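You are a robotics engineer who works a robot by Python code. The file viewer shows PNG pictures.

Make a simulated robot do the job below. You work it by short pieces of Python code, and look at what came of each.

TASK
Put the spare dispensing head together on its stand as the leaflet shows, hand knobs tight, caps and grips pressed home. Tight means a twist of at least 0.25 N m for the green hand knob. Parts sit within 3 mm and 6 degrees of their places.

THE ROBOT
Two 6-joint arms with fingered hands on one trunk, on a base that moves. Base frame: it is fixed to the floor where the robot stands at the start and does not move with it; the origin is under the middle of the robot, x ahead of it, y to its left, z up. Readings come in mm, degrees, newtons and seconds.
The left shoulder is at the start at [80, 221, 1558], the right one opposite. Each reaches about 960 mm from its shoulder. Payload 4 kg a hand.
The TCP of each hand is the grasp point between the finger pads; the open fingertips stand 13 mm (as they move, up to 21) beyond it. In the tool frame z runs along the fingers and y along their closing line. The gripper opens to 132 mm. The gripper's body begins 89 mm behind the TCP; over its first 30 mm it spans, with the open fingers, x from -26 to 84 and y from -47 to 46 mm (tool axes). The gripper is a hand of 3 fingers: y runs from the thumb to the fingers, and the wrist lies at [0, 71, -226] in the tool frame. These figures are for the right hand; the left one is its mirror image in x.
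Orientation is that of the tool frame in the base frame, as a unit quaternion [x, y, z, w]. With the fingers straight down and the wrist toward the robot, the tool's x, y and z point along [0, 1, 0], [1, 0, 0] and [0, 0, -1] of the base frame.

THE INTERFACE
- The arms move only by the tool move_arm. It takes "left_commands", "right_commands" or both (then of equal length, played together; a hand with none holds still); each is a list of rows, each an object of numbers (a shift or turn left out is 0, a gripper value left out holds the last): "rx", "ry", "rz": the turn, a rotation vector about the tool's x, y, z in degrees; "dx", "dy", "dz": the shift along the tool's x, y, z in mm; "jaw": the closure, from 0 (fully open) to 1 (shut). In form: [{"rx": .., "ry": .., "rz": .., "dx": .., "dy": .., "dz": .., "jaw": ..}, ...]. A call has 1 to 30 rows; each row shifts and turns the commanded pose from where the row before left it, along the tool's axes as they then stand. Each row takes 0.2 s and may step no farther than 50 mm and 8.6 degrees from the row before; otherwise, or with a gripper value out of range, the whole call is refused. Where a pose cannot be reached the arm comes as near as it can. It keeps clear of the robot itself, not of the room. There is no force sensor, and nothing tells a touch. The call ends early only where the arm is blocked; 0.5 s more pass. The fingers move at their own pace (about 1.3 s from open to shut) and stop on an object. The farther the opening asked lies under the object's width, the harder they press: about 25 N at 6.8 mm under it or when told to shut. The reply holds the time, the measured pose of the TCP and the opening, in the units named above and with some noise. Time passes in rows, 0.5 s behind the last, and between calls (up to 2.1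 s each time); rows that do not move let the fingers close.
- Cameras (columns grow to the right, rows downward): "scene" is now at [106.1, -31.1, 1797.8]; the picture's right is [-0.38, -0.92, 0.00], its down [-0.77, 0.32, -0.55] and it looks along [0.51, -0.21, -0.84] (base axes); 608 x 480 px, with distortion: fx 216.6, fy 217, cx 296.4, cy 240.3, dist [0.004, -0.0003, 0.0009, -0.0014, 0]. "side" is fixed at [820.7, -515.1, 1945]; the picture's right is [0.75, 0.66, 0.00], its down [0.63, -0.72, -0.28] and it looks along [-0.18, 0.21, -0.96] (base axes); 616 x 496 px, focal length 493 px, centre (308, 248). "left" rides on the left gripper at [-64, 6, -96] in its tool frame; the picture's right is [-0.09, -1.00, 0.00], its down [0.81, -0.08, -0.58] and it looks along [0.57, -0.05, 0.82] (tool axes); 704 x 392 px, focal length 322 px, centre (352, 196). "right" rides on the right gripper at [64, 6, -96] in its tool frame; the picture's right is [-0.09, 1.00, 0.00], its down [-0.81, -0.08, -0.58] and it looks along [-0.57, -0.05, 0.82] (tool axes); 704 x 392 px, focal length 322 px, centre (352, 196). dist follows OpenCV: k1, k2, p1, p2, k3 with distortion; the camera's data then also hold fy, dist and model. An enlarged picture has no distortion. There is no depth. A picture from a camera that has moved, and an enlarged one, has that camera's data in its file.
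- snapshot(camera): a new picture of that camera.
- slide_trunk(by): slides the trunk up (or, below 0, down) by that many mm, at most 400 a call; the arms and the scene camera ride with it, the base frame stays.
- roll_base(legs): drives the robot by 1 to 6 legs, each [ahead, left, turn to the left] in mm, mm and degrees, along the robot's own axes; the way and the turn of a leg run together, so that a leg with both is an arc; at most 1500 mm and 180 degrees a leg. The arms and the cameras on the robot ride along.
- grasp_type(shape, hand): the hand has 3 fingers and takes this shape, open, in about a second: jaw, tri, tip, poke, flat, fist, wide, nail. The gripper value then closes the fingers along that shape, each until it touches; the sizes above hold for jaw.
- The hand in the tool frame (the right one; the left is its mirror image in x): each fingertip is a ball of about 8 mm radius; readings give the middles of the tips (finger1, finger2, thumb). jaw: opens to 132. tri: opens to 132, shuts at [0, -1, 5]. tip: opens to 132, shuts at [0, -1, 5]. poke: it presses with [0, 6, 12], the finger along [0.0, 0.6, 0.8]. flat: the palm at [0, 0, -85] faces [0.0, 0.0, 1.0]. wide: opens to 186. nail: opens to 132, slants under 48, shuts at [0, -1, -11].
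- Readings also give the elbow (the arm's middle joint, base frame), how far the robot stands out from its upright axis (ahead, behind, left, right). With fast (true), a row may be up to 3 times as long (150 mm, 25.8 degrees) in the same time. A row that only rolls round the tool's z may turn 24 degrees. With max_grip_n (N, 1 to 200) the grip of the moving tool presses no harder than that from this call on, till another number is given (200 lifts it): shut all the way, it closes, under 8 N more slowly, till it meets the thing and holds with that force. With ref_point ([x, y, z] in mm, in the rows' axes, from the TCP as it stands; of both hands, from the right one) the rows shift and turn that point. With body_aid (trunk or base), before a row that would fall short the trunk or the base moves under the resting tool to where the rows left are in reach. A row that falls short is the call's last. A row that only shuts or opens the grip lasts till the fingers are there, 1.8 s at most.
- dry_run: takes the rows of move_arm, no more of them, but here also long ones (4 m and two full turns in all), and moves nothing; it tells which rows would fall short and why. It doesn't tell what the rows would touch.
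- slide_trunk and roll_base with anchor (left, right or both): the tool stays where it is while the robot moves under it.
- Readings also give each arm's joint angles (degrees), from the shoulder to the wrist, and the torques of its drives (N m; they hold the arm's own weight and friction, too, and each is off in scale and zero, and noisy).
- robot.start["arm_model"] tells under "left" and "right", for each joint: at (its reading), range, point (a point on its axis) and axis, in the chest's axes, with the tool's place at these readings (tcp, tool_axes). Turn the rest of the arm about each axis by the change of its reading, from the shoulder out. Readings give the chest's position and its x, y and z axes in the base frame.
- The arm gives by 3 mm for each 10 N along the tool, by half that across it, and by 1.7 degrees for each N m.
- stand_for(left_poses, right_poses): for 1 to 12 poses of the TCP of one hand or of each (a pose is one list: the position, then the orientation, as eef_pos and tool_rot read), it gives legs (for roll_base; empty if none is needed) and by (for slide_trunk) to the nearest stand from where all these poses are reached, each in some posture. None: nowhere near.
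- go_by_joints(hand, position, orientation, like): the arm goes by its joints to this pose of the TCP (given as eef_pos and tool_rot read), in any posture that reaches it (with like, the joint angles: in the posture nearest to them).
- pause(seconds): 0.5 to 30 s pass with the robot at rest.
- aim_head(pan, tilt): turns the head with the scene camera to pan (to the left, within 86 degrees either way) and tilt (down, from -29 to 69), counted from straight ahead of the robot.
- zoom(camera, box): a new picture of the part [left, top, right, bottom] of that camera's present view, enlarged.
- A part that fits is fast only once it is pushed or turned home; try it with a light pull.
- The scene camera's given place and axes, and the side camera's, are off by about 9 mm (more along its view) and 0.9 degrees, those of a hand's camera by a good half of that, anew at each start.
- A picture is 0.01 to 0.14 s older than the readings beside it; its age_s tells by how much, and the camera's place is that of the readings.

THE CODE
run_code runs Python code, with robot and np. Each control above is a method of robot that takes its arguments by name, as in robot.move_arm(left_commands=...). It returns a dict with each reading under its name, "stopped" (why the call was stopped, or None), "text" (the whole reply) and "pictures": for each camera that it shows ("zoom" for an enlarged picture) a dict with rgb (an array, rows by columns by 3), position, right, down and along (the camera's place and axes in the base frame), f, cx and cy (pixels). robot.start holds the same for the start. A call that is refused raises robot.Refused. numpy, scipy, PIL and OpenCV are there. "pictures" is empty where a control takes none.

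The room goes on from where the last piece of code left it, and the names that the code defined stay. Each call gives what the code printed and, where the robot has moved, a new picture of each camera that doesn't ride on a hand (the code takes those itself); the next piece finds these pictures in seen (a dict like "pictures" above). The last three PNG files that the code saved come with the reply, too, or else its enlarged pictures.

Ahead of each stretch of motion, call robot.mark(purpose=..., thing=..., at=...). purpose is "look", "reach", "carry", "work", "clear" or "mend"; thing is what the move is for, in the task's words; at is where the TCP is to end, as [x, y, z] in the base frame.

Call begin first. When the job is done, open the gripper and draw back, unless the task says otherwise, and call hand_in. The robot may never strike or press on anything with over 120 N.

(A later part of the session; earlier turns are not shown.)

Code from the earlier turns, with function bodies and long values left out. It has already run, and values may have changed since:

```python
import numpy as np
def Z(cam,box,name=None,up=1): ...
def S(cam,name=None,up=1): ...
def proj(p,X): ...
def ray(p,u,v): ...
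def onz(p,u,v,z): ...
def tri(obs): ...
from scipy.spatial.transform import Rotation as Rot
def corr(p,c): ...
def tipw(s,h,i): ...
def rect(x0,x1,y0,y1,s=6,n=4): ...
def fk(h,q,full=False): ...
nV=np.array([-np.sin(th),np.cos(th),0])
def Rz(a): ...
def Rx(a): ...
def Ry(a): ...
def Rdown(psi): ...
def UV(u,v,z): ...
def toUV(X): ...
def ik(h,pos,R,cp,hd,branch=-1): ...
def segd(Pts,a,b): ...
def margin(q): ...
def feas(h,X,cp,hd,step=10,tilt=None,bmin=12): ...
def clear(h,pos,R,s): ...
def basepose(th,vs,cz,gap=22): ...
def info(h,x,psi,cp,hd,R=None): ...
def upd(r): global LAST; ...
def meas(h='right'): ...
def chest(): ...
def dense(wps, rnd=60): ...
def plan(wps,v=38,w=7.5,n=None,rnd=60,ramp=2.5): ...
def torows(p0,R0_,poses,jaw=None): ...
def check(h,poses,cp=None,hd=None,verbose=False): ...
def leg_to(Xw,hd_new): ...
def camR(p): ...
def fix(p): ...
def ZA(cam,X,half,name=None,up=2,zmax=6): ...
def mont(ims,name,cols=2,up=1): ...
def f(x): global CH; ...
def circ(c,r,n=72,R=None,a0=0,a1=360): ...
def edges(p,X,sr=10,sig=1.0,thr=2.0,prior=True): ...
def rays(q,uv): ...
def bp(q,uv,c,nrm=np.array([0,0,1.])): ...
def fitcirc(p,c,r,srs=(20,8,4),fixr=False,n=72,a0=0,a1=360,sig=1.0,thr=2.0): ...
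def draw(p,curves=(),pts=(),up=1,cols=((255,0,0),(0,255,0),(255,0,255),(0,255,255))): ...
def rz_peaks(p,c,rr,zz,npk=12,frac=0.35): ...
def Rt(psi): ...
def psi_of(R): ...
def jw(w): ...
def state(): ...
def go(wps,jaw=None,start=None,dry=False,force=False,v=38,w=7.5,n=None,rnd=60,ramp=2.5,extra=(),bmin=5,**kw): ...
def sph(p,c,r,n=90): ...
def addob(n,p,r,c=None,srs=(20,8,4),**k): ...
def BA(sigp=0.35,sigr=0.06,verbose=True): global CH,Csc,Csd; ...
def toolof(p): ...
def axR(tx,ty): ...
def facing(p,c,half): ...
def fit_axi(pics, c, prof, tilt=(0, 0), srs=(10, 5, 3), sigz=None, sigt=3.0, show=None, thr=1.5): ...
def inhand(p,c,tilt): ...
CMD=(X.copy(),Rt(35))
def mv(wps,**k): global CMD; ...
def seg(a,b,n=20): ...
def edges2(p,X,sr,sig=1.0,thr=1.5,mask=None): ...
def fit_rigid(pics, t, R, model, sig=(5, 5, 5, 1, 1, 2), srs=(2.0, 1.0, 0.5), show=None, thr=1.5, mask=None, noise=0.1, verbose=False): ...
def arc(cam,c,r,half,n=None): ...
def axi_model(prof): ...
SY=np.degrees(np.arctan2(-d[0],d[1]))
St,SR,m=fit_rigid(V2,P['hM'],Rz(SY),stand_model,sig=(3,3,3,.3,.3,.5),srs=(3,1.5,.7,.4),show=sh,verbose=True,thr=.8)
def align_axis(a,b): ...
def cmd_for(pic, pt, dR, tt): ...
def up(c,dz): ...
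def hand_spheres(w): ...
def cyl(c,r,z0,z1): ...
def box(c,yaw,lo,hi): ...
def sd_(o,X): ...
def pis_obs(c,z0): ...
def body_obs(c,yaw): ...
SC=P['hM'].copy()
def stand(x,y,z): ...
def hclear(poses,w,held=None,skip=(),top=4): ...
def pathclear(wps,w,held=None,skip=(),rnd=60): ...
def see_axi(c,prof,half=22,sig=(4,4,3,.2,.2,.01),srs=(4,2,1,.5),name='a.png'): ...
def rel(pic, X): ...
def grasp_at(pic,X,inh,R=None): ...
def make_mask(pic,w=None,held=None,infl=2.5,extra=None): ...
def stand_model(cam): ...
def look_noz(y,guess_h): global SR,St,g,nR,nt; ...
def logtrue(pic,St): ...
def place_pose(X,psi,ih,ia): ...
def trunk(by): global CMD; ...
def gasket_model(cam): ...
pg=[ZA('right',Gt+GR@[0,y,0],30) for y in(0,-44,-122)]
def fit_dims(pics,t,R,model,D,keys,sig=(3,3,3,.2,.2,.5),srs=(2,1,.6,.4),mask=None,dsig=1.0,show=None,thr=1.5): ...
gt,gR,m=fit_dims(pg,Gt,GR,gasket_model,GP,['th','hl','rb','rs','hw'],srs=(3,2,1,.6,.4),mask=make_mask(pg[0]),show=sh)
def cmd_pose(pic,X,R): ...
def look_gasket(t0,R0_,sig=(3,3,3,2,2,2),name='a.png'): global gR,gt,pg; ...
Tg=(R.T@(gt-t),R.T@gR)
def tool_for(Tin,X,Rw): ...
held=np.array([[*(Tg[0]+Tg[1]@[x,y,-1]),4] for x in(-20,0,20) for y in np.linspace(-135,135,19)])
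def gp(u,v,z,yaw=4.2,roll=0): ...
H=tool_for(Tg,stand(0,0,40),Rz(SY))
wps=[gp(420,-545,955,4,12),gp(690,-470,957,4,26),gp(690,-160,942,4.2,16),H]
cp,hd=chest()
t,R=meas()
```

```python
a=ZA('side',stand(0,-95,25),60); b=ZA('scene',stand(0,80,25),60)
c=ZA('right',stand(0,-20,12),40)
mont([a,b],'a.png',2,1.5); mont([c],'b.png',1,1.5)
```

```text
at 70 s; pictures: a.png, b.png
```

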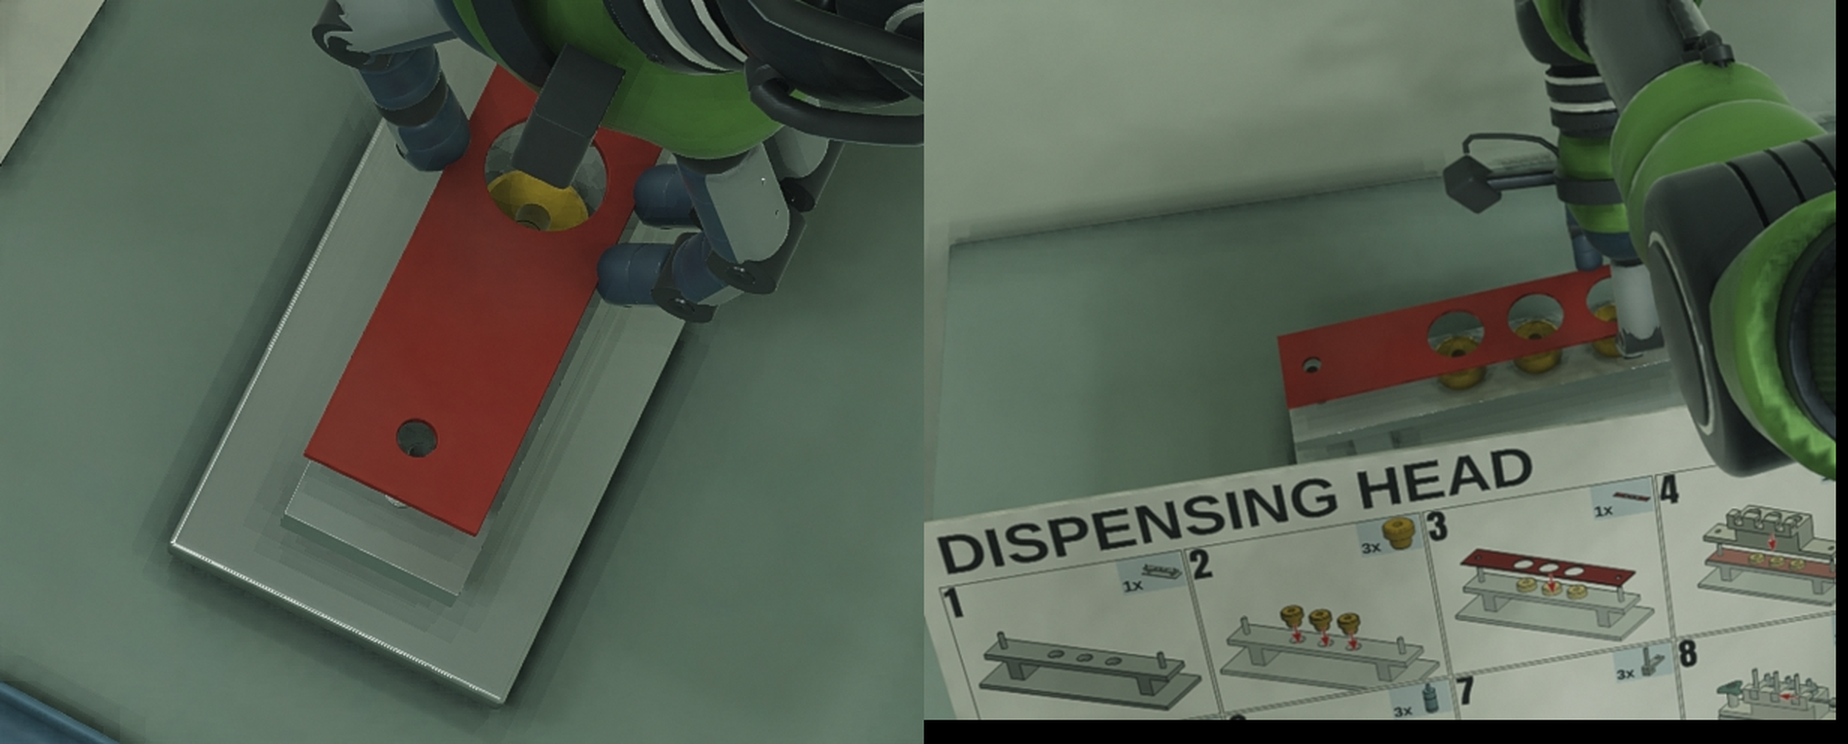

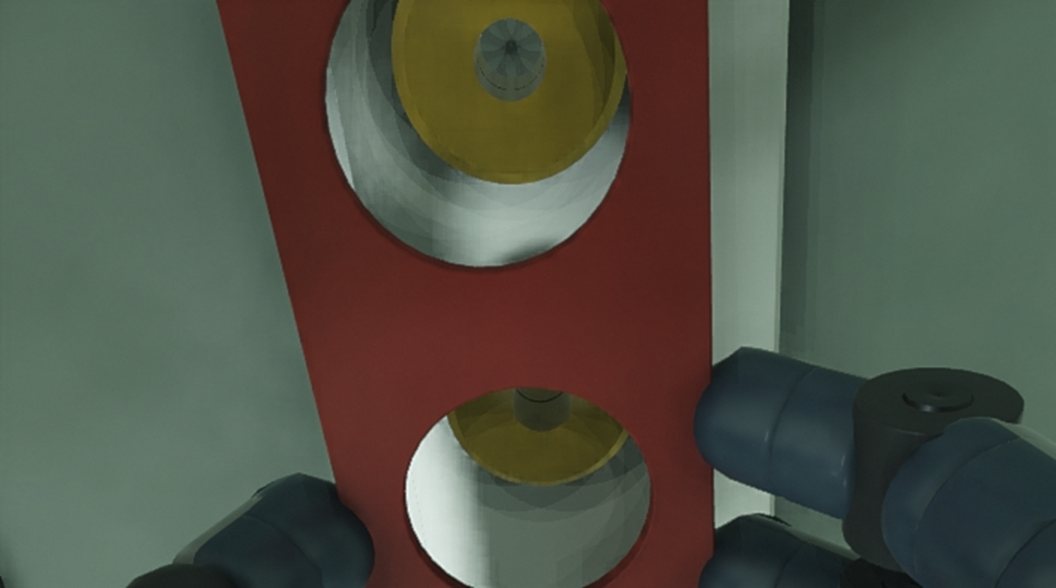

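```python
def gmask(gt,gR,inner=None):
    def m(q,X):
        o=gR.T@(q['position']-gt); Y=(X-gt)@gR; ok=np.ones(len(X),bool)
        for zz in(0,-2.5):
            s=(zz-o[2])/(Y[:,2]-o[2]); I=o+s[:,None]*(Y-o)
            ins=(np.abs(I[:,0])<24)&(np.abs(I[:,1])<139)
            for y,r in[(44,14.6),(0,14.6),(-44,14.6),(122,4.3),(-122,4.3)]: ins&=np.hypot(I[:,0],I[:,1]-y)>r
            ok&=~(ins&(s<1))
        return ok&(inner(q,X) if inner else True)
    return m
def stand_noz(cam):
    C=[]
    for y in(44,0,-44): C+=[circ((0,y,12),4.45,40),circ((0,y,12),13,60)]
    return C
def stand_edges(cam): return [seg((24,-139,0),(24,139,0),90),seg((-24,-139,0),(-24,139,0),90),seg((-22,-140,0),(22,-140,0),16),seg((-22,140,0),(22,140,0),16)]
def inst(St,SR,gt,gR):
    for y in(122,-122): print('   hole',y,(SR.T@(gt+gR@[0,y,0]-St)-[0,y,0]).round(2))
def gasket_report():
    global St,SR
    sh=[]; pn=[ZA('right',stand(0,y,12),20) for y in(0,-44)]
    St,SR,m=fit_rigid(pn,SC,Rz(SY),stand_noz,sig=(3,3,3,.05,.05,.05),srs=(3,2,1,.5),mask=gmask(gt,gR,make_mask(pn[0])),show=sh,thr=.8)
    print('hand: stand',St.round(2),m); inst(St,SR,gt,gR)
    g0=SC+(gt-St)
    a=ZA('side',stand(0,-95,25),60)
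    t2,R2,m=fit_rigid([a],g0,gR,gasket_model,sig=(2,2,.02,.02,.02,.5),srs=(2,1.2,.8),mask=lambda q,X:(X-SC)@nV<-70,show=sh,noise=.2)
    t1,R1,m1=fit_rigid([a],SC,Rz(SY),stand_edges,sig=(1,1,.02,.02,.02,.02),srs=(1.2,.8),mask=gmask(t2,R2,lambda q,X:(X-SC)@nV<-70),noise=.2,thr=.8)
    print('side: stand',t1.round(2),m1,m,'yaw',Rot.from_matrix(R2).as_euler('ZXY',degrees=True).round(2)); inst(SC,Rz(SY),t2,R2)
    b=ZA('scene',stand(0,80,25),60); 
    mont(sh[:2],'a.png',2,.8); mont([sh[2],b['rgb']],'b.png',2,1.3)
gasket_report()
```

```text
hand: stand [697.87   2.68 879.71] (88, 0.147, 0.58)
   hole 122 [-3.4  -2.35 35.42]
   hole -122 [-3.   -2.33 38.79]
side: stand [ 6.9812e+02 -3.3000e-01  8.7584e+02] (42, 0.04, 0.95) (85, 0.037, 1.0) yaw [14.04 -0.81 -0.06]
   hole 122 [-2.33  0.65 35.38]
   hole -122 [-2.97  0.68 38.84]
at 70 s; pictures: a.png, b.png
```

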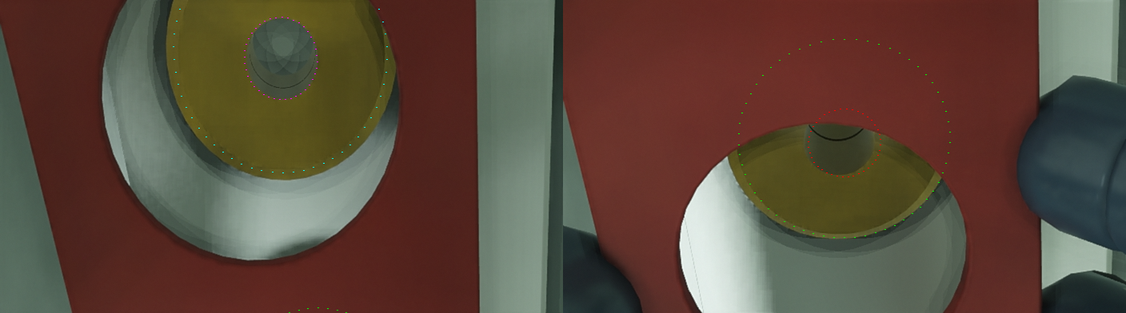

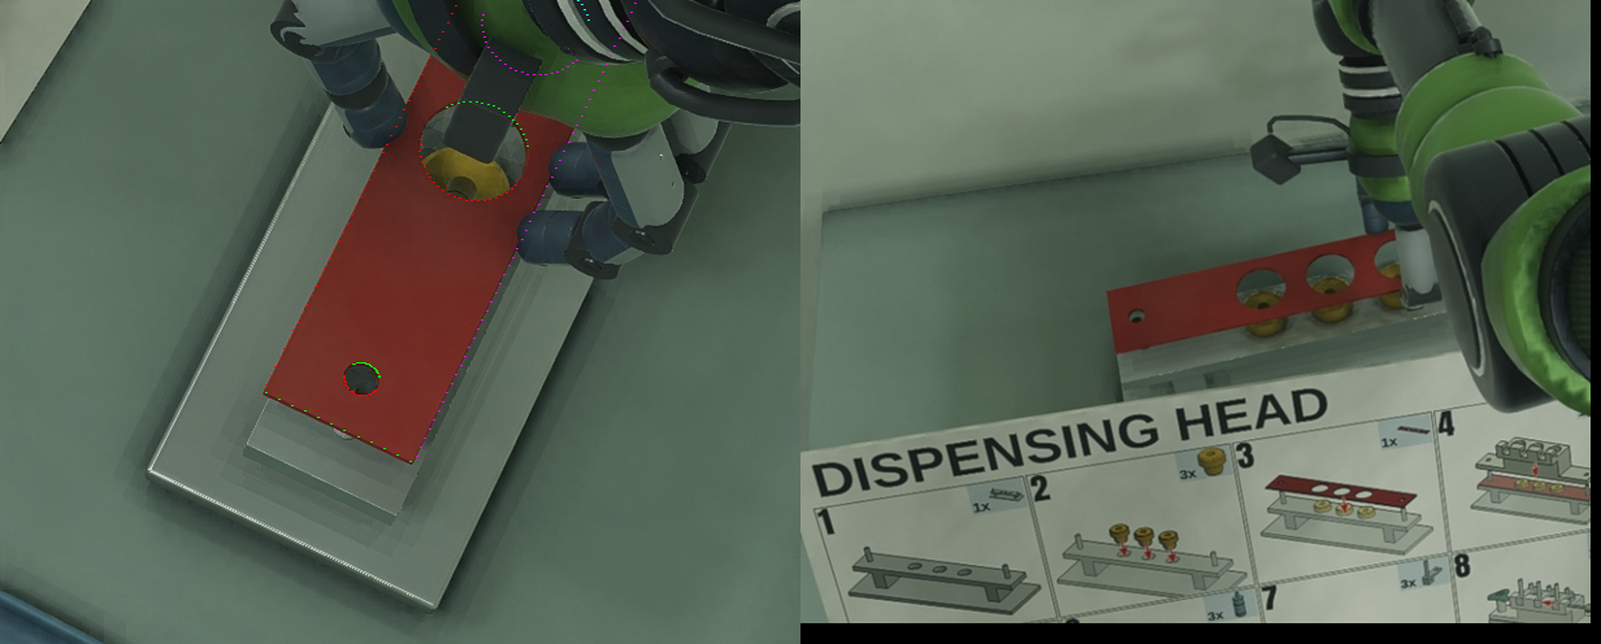

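```python
def stand_noz(cam):
    C=[]
    for y in(44,0,-44): C+=[circ((0,y,12),4.45,40),arc(cam,(0,y,9.95),14.65,-110,60)]
    return C
def scene_rel(gt_s,gR_,show):
    b=ZA('scene',stand(0,80,25),60); b['cam']='scene'
    def se(cam): return [seg((-24,-20,0),(-24,139,0),60),seg((-22,140,0),(0,140,0),16),seg((-24,-20,-10),(-24,139,-10),40)]+[arc(cam,(0,y,0),14.65,50,16) for y in(44,0)]
    t2,R2,m=fit_rigid([b],gt_s,gR_,gasket_model,sig=(15,15,.02,.02,.02,.5),srs=(14,8,4,2,1.5),mask=lambda q,X:(X-SC)@nV>-15,show=show,noise=.3,thr=3)
    off=t2-gt_s
    t1,R1,m1=fit_rigid([b],SC+off,Rz(SY),se,sig=(4,4,.02,.02,.02,.3),srs=(4,2.5,1.5),mask=gmask(t2,R2),noise=.3,thr=.8,show=show)
    print('scene',off.round(1),m,m1); inst(t1,R1,t2,R2)
gasket_report()
sh=[];scene_rel(SC+(gt-St),gR,sh);mont(sh,'c.png',2,1.3)
```

```text
hand: stand [698.08   2.47 876.89] (148, 0.074, 0.68)
   hole 122 [-3.45 -2.13 38.3 ]
   hole -122 [-3.25 -2.1  41.54]
side: stand [ 6.9813e+02 -3.2000e-01  8.7584e+02] (43, 0.039, 0.93) (87, 0.063, 0.95) yaw [14.02 -0.81 -0.06]
   hole 122 [-2.29 -0.46 38.19]
   hole -122 [-3.01 -0.43 41.65]
scene [ 1.6 -5.1  0. ] (207, 0.456, 0.37) (130, 0.172, 0.55)
   hole 122 [-1.95 -1.01 38.19]
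   hole -122 [-2.26 -0.98 41.66]
at 70 s; pictures: a.png, b.png, c.png
```

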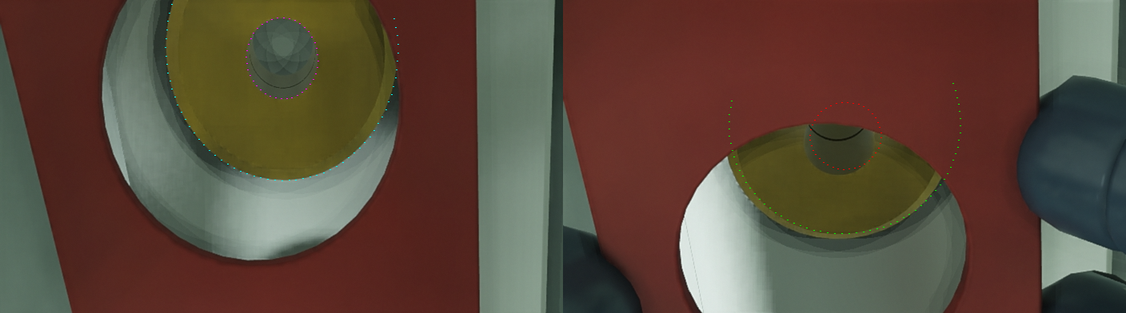

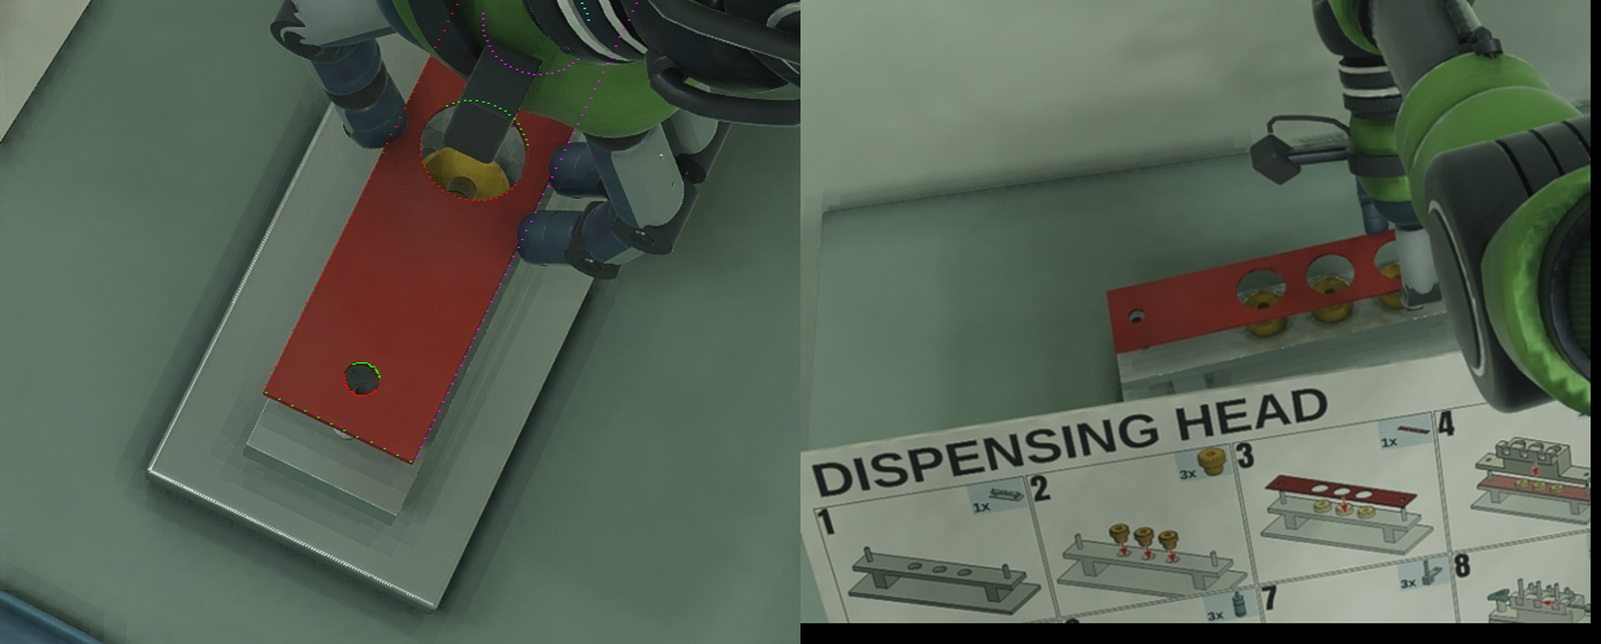

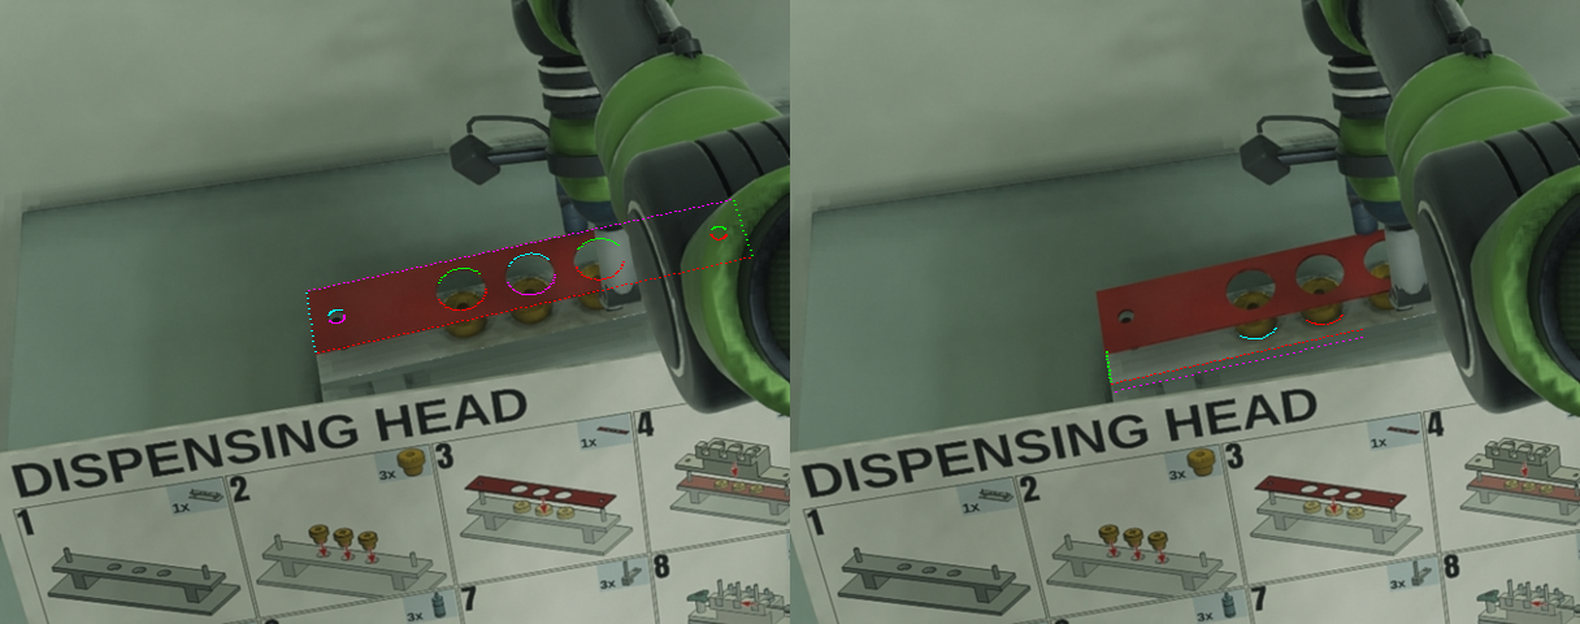

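```python
Sy=Rz(SY)
dR=Sy@Rx(0.9)@Sy.T@Rz(0.08)
A=cmd_for(pg[0],gt,dR,gt+Sy@[2.8,1.1,-4.8])
mv([A],n=3,ramp=1)
look_gasket(gt+Sy@[2.8,1.1,-4.8],dR@gR,sig=(3,3,3,2,2,1),name='c.png')
gasket_report()
sh=[];scene_rel(SC+(gt-St),gR,sh);mont(sh,'c.png',2,1.3)
```

```text
rows 3 {'D': 710, 'm': 5, 'b': 75, 'w': 32, 'dq': 2, 'q6': -110}
t 71.1 tcp [713.3 -45.9 912.9] uv [ 694.6 -168.8  912.9] psi 3.65 zaxis [ 0.0043  0.0475 -0.9989] w 42.5 tips [[11.9, 29.1, 4.6], [-12.0, 29.8, 4.8], [-0.3, -29.2, 3.3]] 
 q [34.1, 35.8, 0.0, 35.2, 4.7, -109.6, 3.0] tq [-0.34, 24.89, -0.09, 7.66, 0.0, -0.25, 0.0] chest z 1570.6
 off [ 0.6 -0.2  0.4] [-0.07  0.05 -0.16]
gasket [699.37   5.21 916.73] [14.59  2.58  4.22] (120, 0.034, 0.93) in tool [ 2.75 -0.42 -2.83] [-0.03  5.18  0.83]
hand: stand [698.09   1.25 874.08] (150, 0.057, 0.79)
   hole 122 [ 1.32  3.39 48.16]
   hole -122 [ 3.09  3.65 37.15]
side: stand [ 6.9874e+02 -1.8000e-01  8.7584e+02] (36, 0.041, 0.89) (51, 0.049, 0.88) yaw [14.27  2.58  4.22]
   hole 122 [ 2.21  4.67 48.14]
   hole -122 [ 2.56  4.92 37.17]
scene [ -3.7 -10.   -0. ] (155, 0.431, 0.32) (90, 0.387, 0.4)
   hole 122 [ 0.66  0.61 48.14]
   hole -122 [1.000e-02 8.600e-01 3.716e+01]
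at 71 s; pictures: scene, side, a.png, b.png, c.png
```

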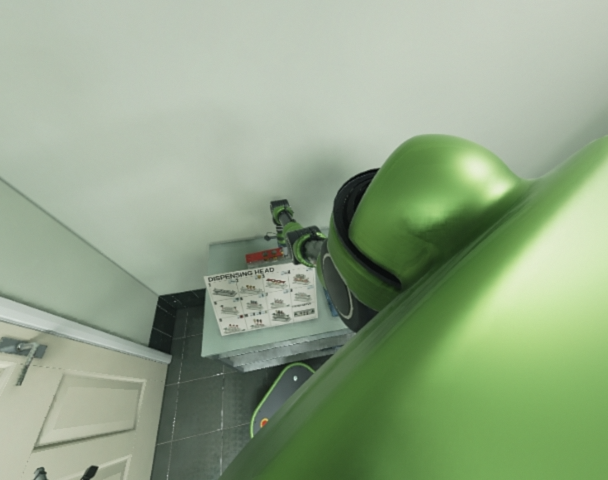

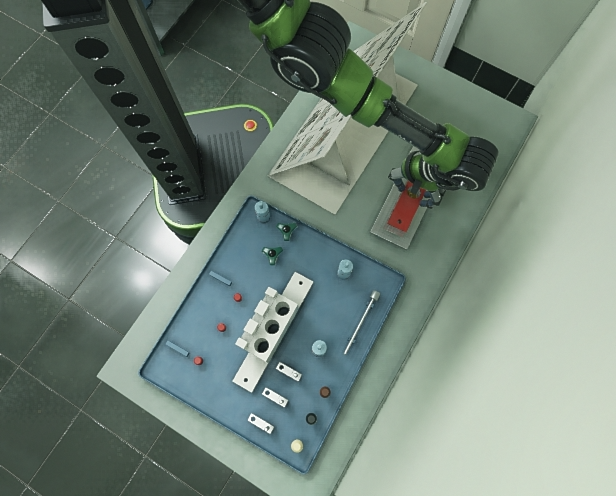

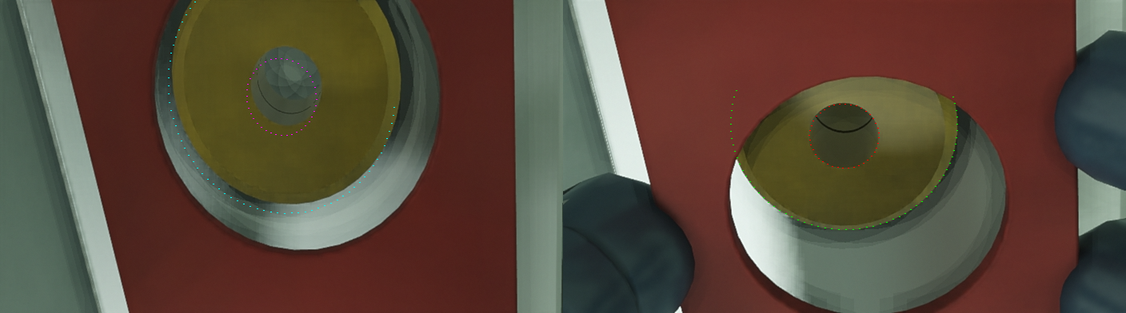

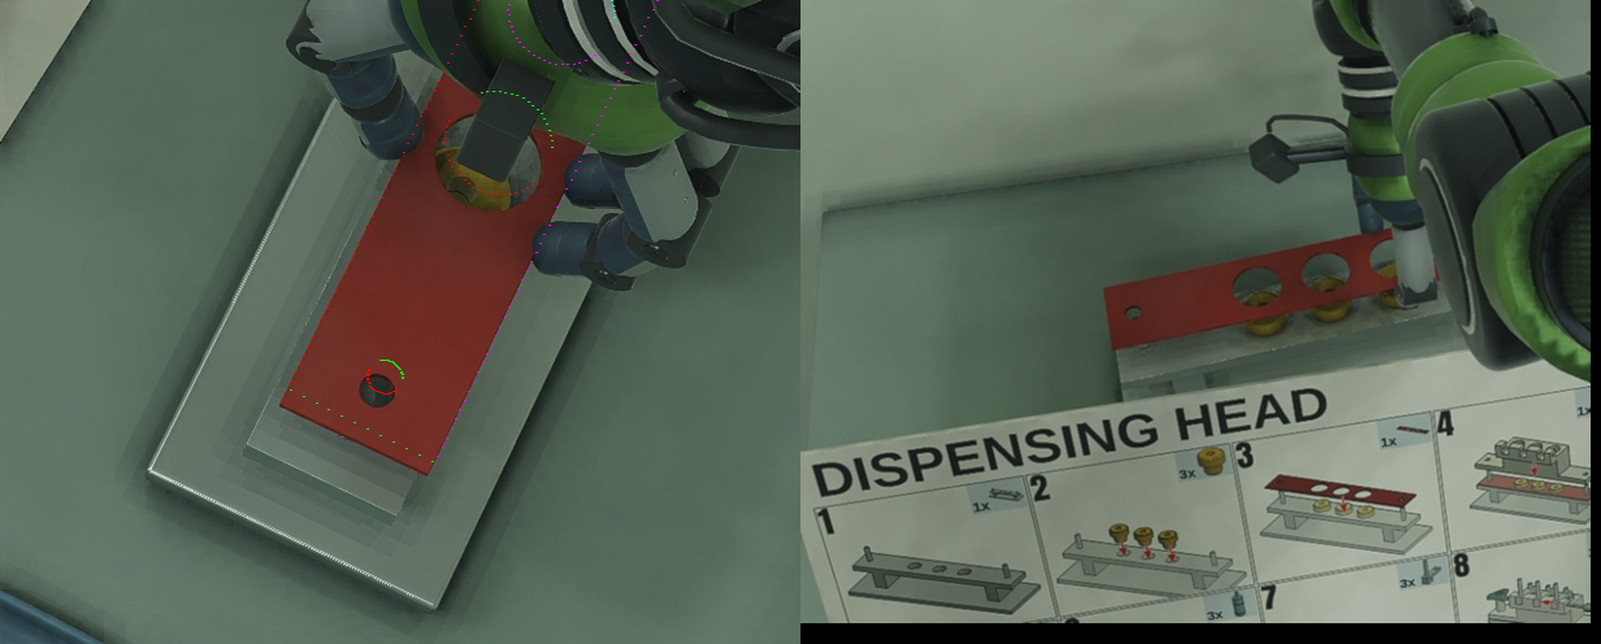

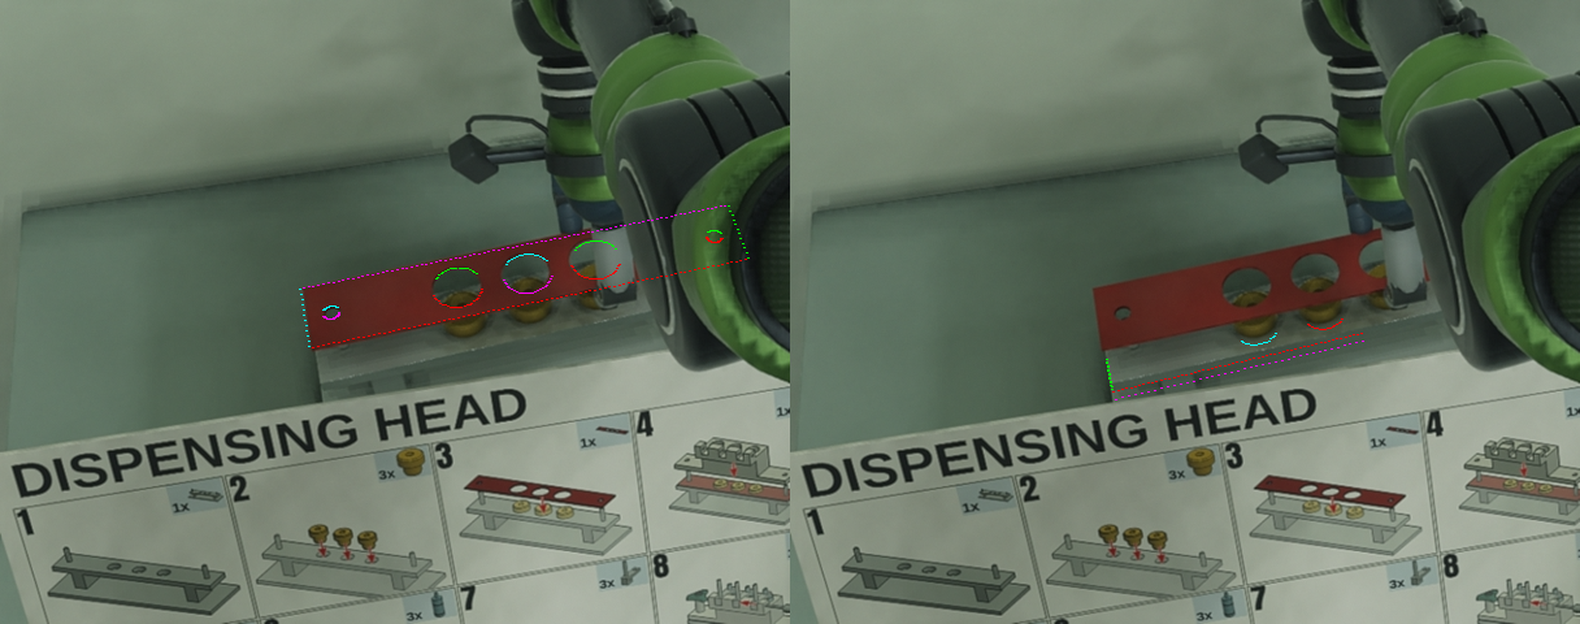

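```python
def regasket():
    global Tg
    p=S('right');p['cam']='right';t,R=toolof(p)
    look_gasket(t+R@Tg[0],R@Tg[1],sig=(2,2,2,2,2,1),name='c.png'); Tg=(R.T@(gt-t),R.T@gR)
Tg=(Tg[0],Tg[1]); regasket()
a=ZA('side',stand(0,-95,25),60); c1=fitcirc(a,stand(3,-122,37),4.9,srs=(8,5,3))[0]
upd(robot.pause(seconds=1.0)); state()
a=ZA('side',stand(0,-95,25),60); c2=fitcirc(a,stand(3,-122,37),4.9,srs=(8,5,3))[0]; print(c1,c2)
regasket(); gasket_report()
sh=[];scene_rel(SC+(gt-St),gR,sh);mont(sh,'c.png',2,1.3)
```

```text
gasket [700.8    3.08 909.24] [14.2   0.03  0.02] (219, 0.036, 0.96) in tool [0.06 0.04 2.42] [-2.55  0.95  0.46]
t 72.1 tcp [713.1 -45.8 912.8] uv [ 694.4 -168.7  912.8] psi 3.65 zaxis [ 0.0043  0.0475 -0.9989] w 42.5 tips [[11.9, 29.1, 4.6], [-12.0, 29.8, 4.8], [-0.3, -29.2, 3.3]] 
 q [34.0, 35.7, 0.0, 35.2, 4.7, -109.6, 3.0] tq [0.26, 24.2, -0.1, 8.07, -0.01, -0.33, -0.02] chest z 1570.6
[ 730.53288361 -118.15463852  912.83770823] [ 730.23328056 -118.01957189  912.83770823]
gasket [700.56   3.23 909.13] [14.2  0.   0. ] (216, 0.039, 0.95) in tool [0.05 0.03 2.43] [-2.56  0.91  0.46]
hand: stand [698.18   1.1  873.85] (140, 0.066, 0.83)
   hole 122 [ 2.78  1.47 35.33]
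   hole -122 [ 2.88  1.47 35.22]
side: stand [ 6.9861e+02 -2.1000e-01  8.7584e+02] (41, 0.086, 0.71) (85, 0.061, 0.99) yaw [14.08  0.    0.  ]
   hole 122 [ 2.71  1.16 35.28]
   hole -122 [ 2.24  1.16 35.26]
scene [ 0.4 -6.9  0. ] (199, 0.428, 0.37) (136, 0.16, 0.6)
   hole 122 [ 2.17  0.91 35.28]
   hole -122 [ 1.67  0.92 35.27]
at 72 s; pictures: scene, side, a.png, b.png, c.png
```

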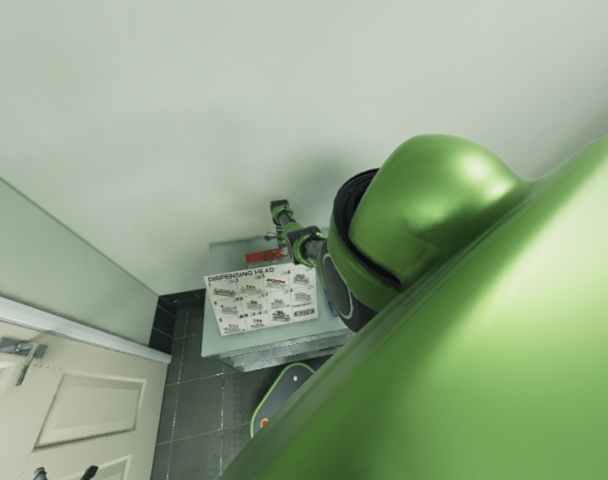

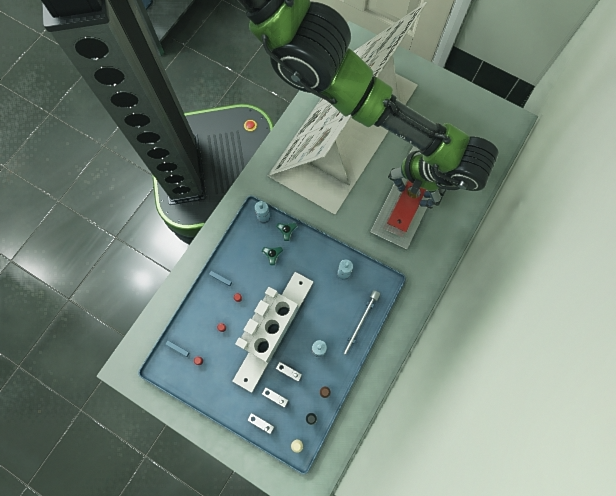

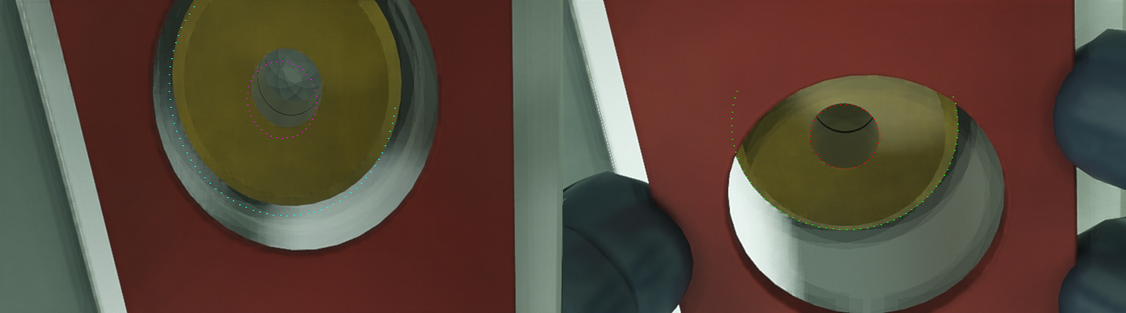

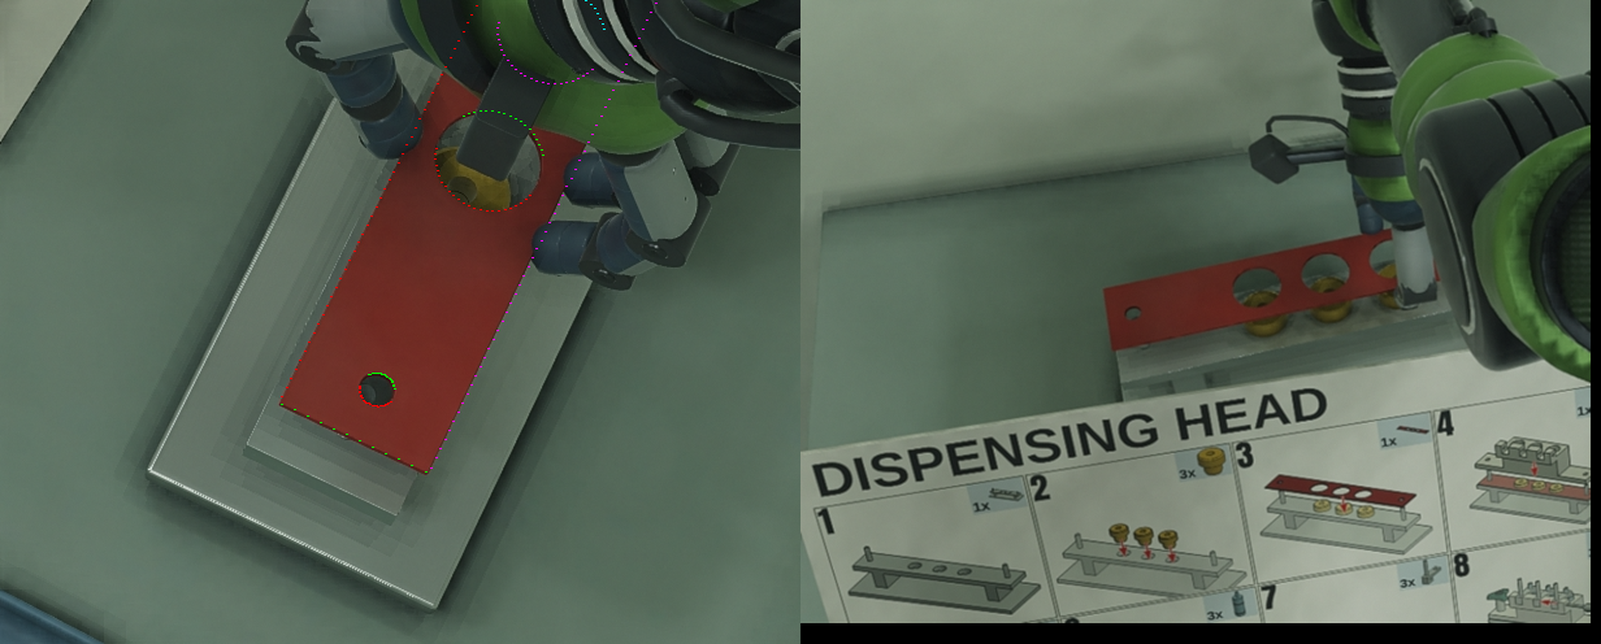

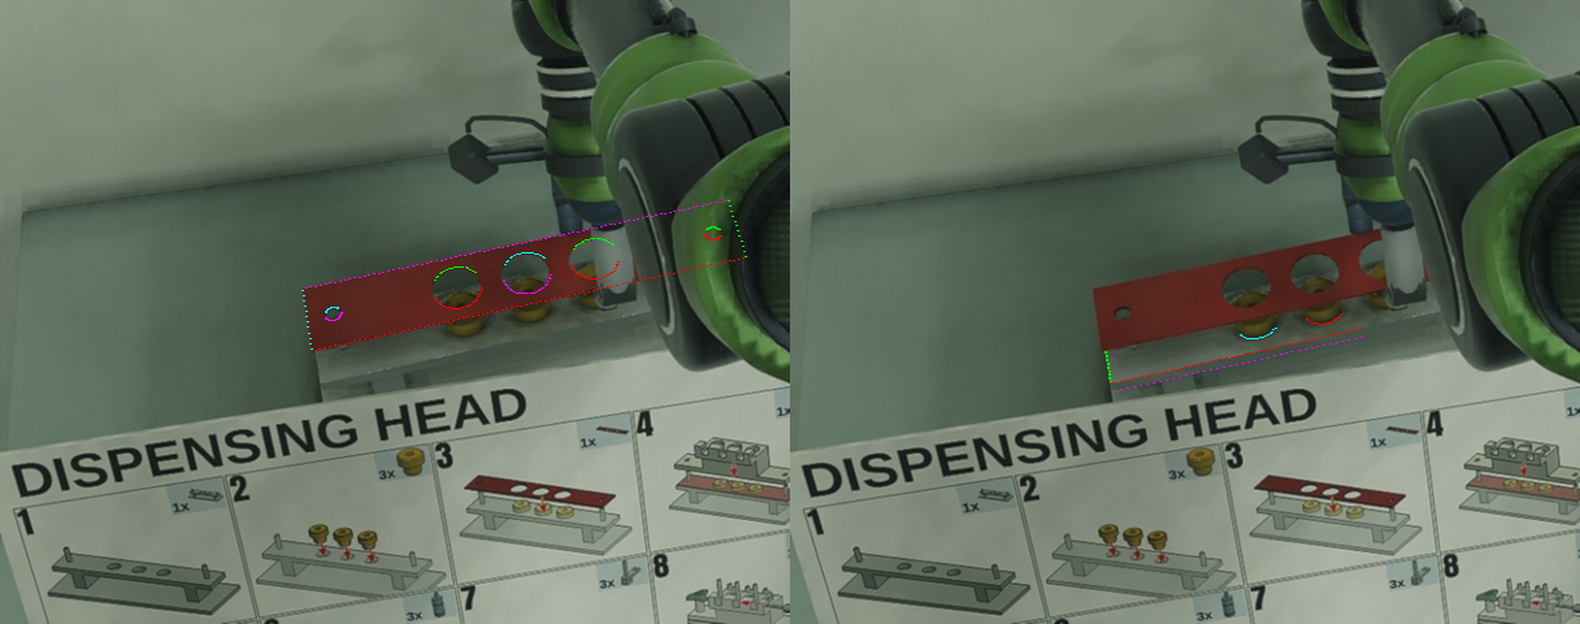

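```python
SETTLE=[dict(dx=0.0)]*2
A=cmd_for(pg[0],gt,np.eye(3),gt+Sy@[-2.4,-1.1,-1.0])
mv([A],n=2,ramp=1,extra=SETTLE)
regasket(); gasket_report()
sh=[];scene_rel(SC+(gt-St),gR,sh);mont(sh,'c.png',2,1.)
```

```text
rows 4 {'D': 709, 'm': 6, 'b': 75, 'w': 33, 'dq': 1, 'q6': -109}
t 72.9 tcp [710.4 -46.3 911.4] uv [ 691.6 -168.7  911.4] psi 3.65 zaxis [ 0.0043  0.0475 -0.9989] w 42.5 tips [[11.9, 29.1, 4.6], [-12.0, 29.8, 4.8], [-0.3, -29.2, 3.3]] 
 q [34.2, 35.0, 0.0, 36.1, 4.6, -109.9, 2.9] tq [0.23, 24.14, -0.11, 8.18, -0.02, -0.31, -0.02] chest z 1570.6
 off [-0.3  1.1 -0.1] [-0.07  0.05 -0.16]
gasket [ 6.9808e+02 -2.7000e-01  9.0879e+02] [14.22  0.06  0.09] (217, 0.034, 0.93) in tool [0.04 0.03 2.45] [-2.57  0.96  0.46]
hand: stand [698.56   1.5  878.28] (179, 0.19, 0.5)
   hole 122 [-1.79 -1.63 30.71]
   hole -122 [-0.   -1.62 30.31]
side: stand [ 6.9806e+02 -3.5000e-01  8.7584e+02] (24, 0.032, 1.0) (85, 0.065, 0.78) yaw [13.97  0.06  0.09]
   hole 122 [ 0.23  1.05 30.64]
   hole -122 [-0.69  1.05 30.38]
scene [ 2.7 -4.2 -0. ] (191, 0.179, 0.53) (127, 0.192, 0.5)
   hole 122 [ 1.61 -0.19 30.64]
   hole -122 [ 1.03 -0.19 30.38]
at 73 s; pictures: scene, side, a.png, b.png, c.png
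```

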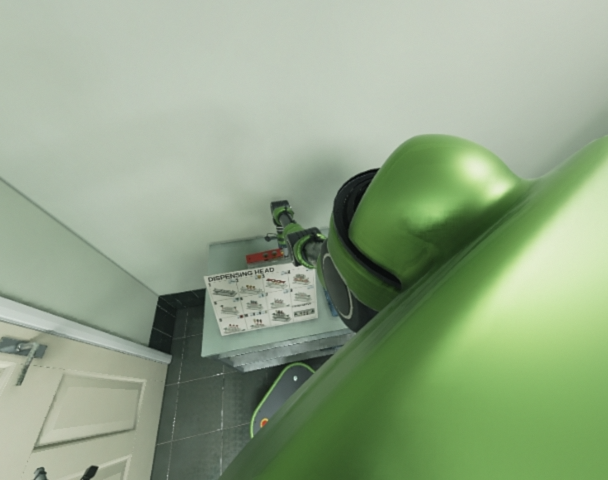

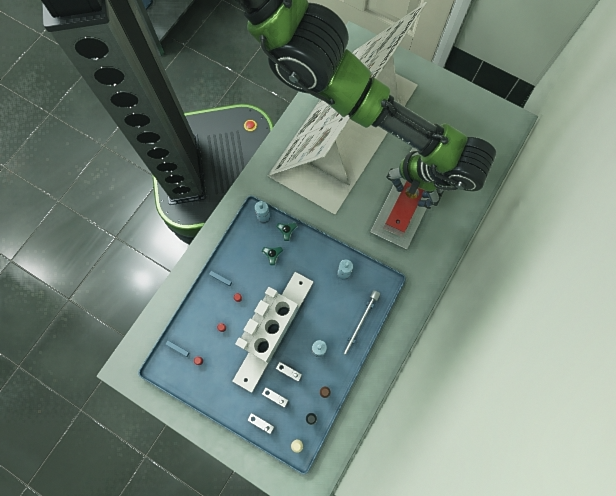

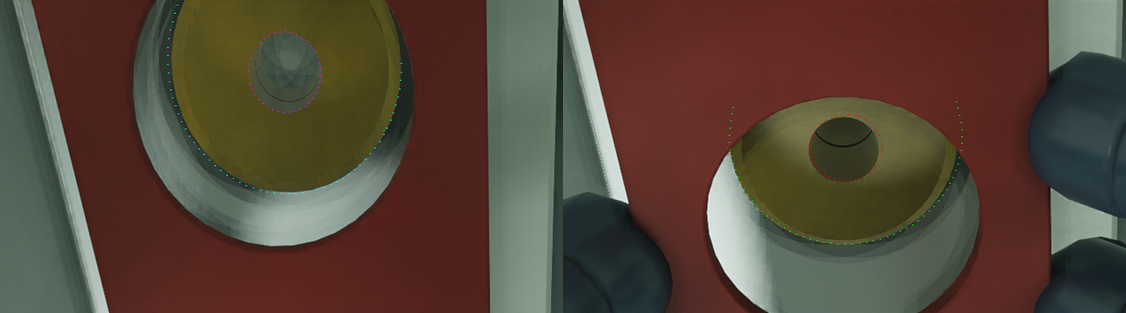

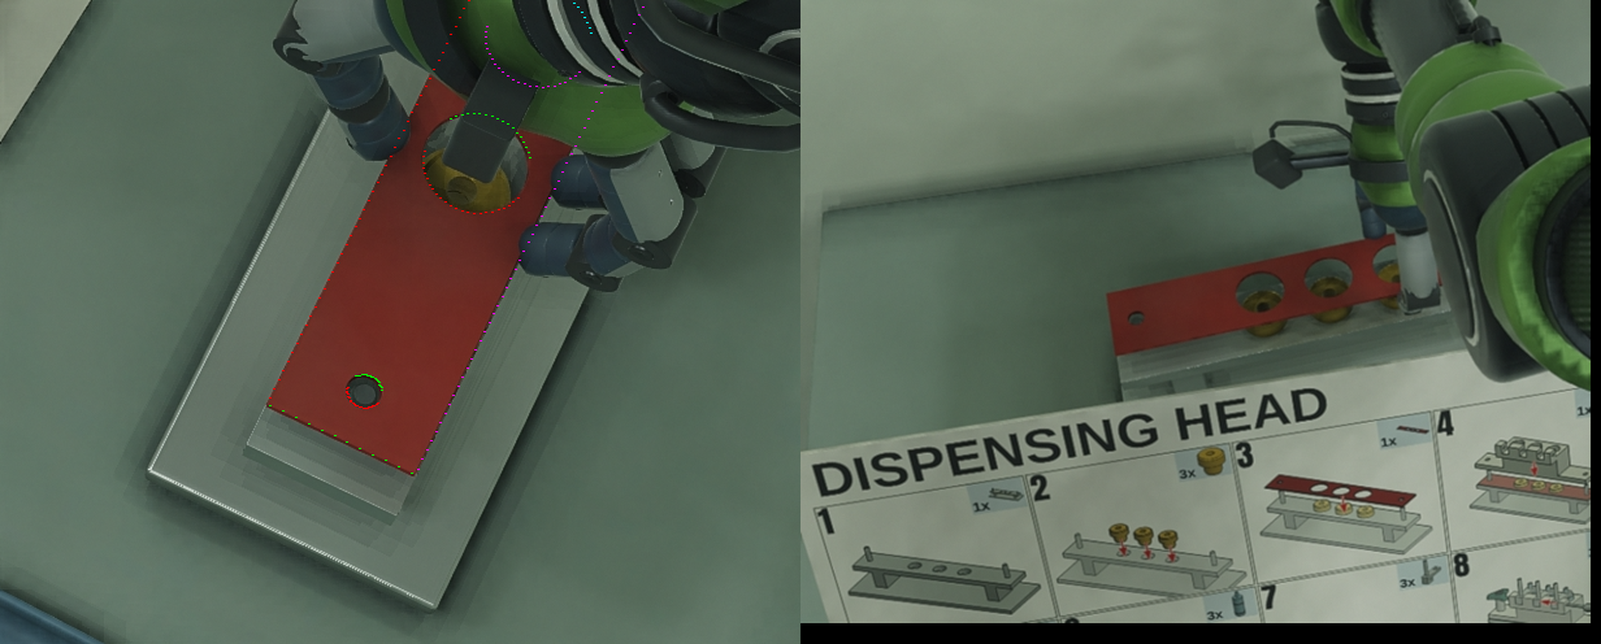

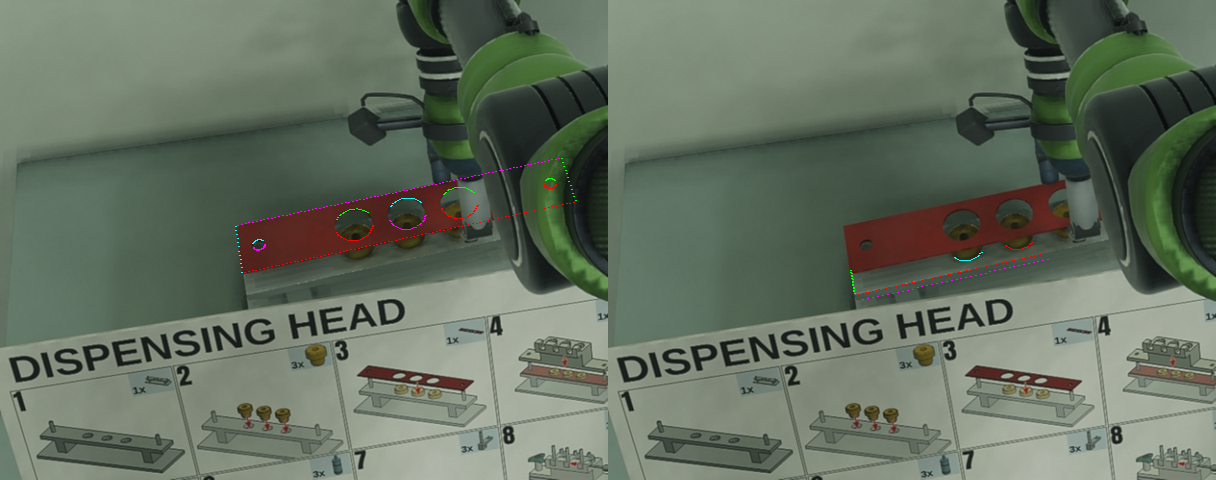

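```python
trunk(-11)
regasket()
a=ZA('side',stand(0,-95,25),60); b=ZA('scene',stand(0,80,25),60); mont([a,b],'a.png',2,1.2)
```

```text
t 73.7 tcp [709.5 -45.1 899.7] uv [ 690.9 -167.4  899.7] psi 3.65 zaxis [ 0.0043  0.0475 -0.9989] w 42.5 tips [[11.9, 29.1, 4.6], [-12.0, 29.8, 4.8], [-0.3, -29.2, 3.3]] 
 q [34.1, 35.4, 0.0, 35.0, 4.6, -109.1, 2.9] tq [-0.19, 24.83, -0.09, 7.66, 0.01, -0.26, -0.01] chest z 1562.6
 off [-1.2  2.3 -0.8]
gasket [697.23   2.38 895.82] [14.19  0.07 -0.1 ] (207, 0.033, 0.96) in tool [0.06 0.02 2.42] [-2.55  0.87  0.46]
at 74 s; pictures: scene, side, c.png, a.png
```

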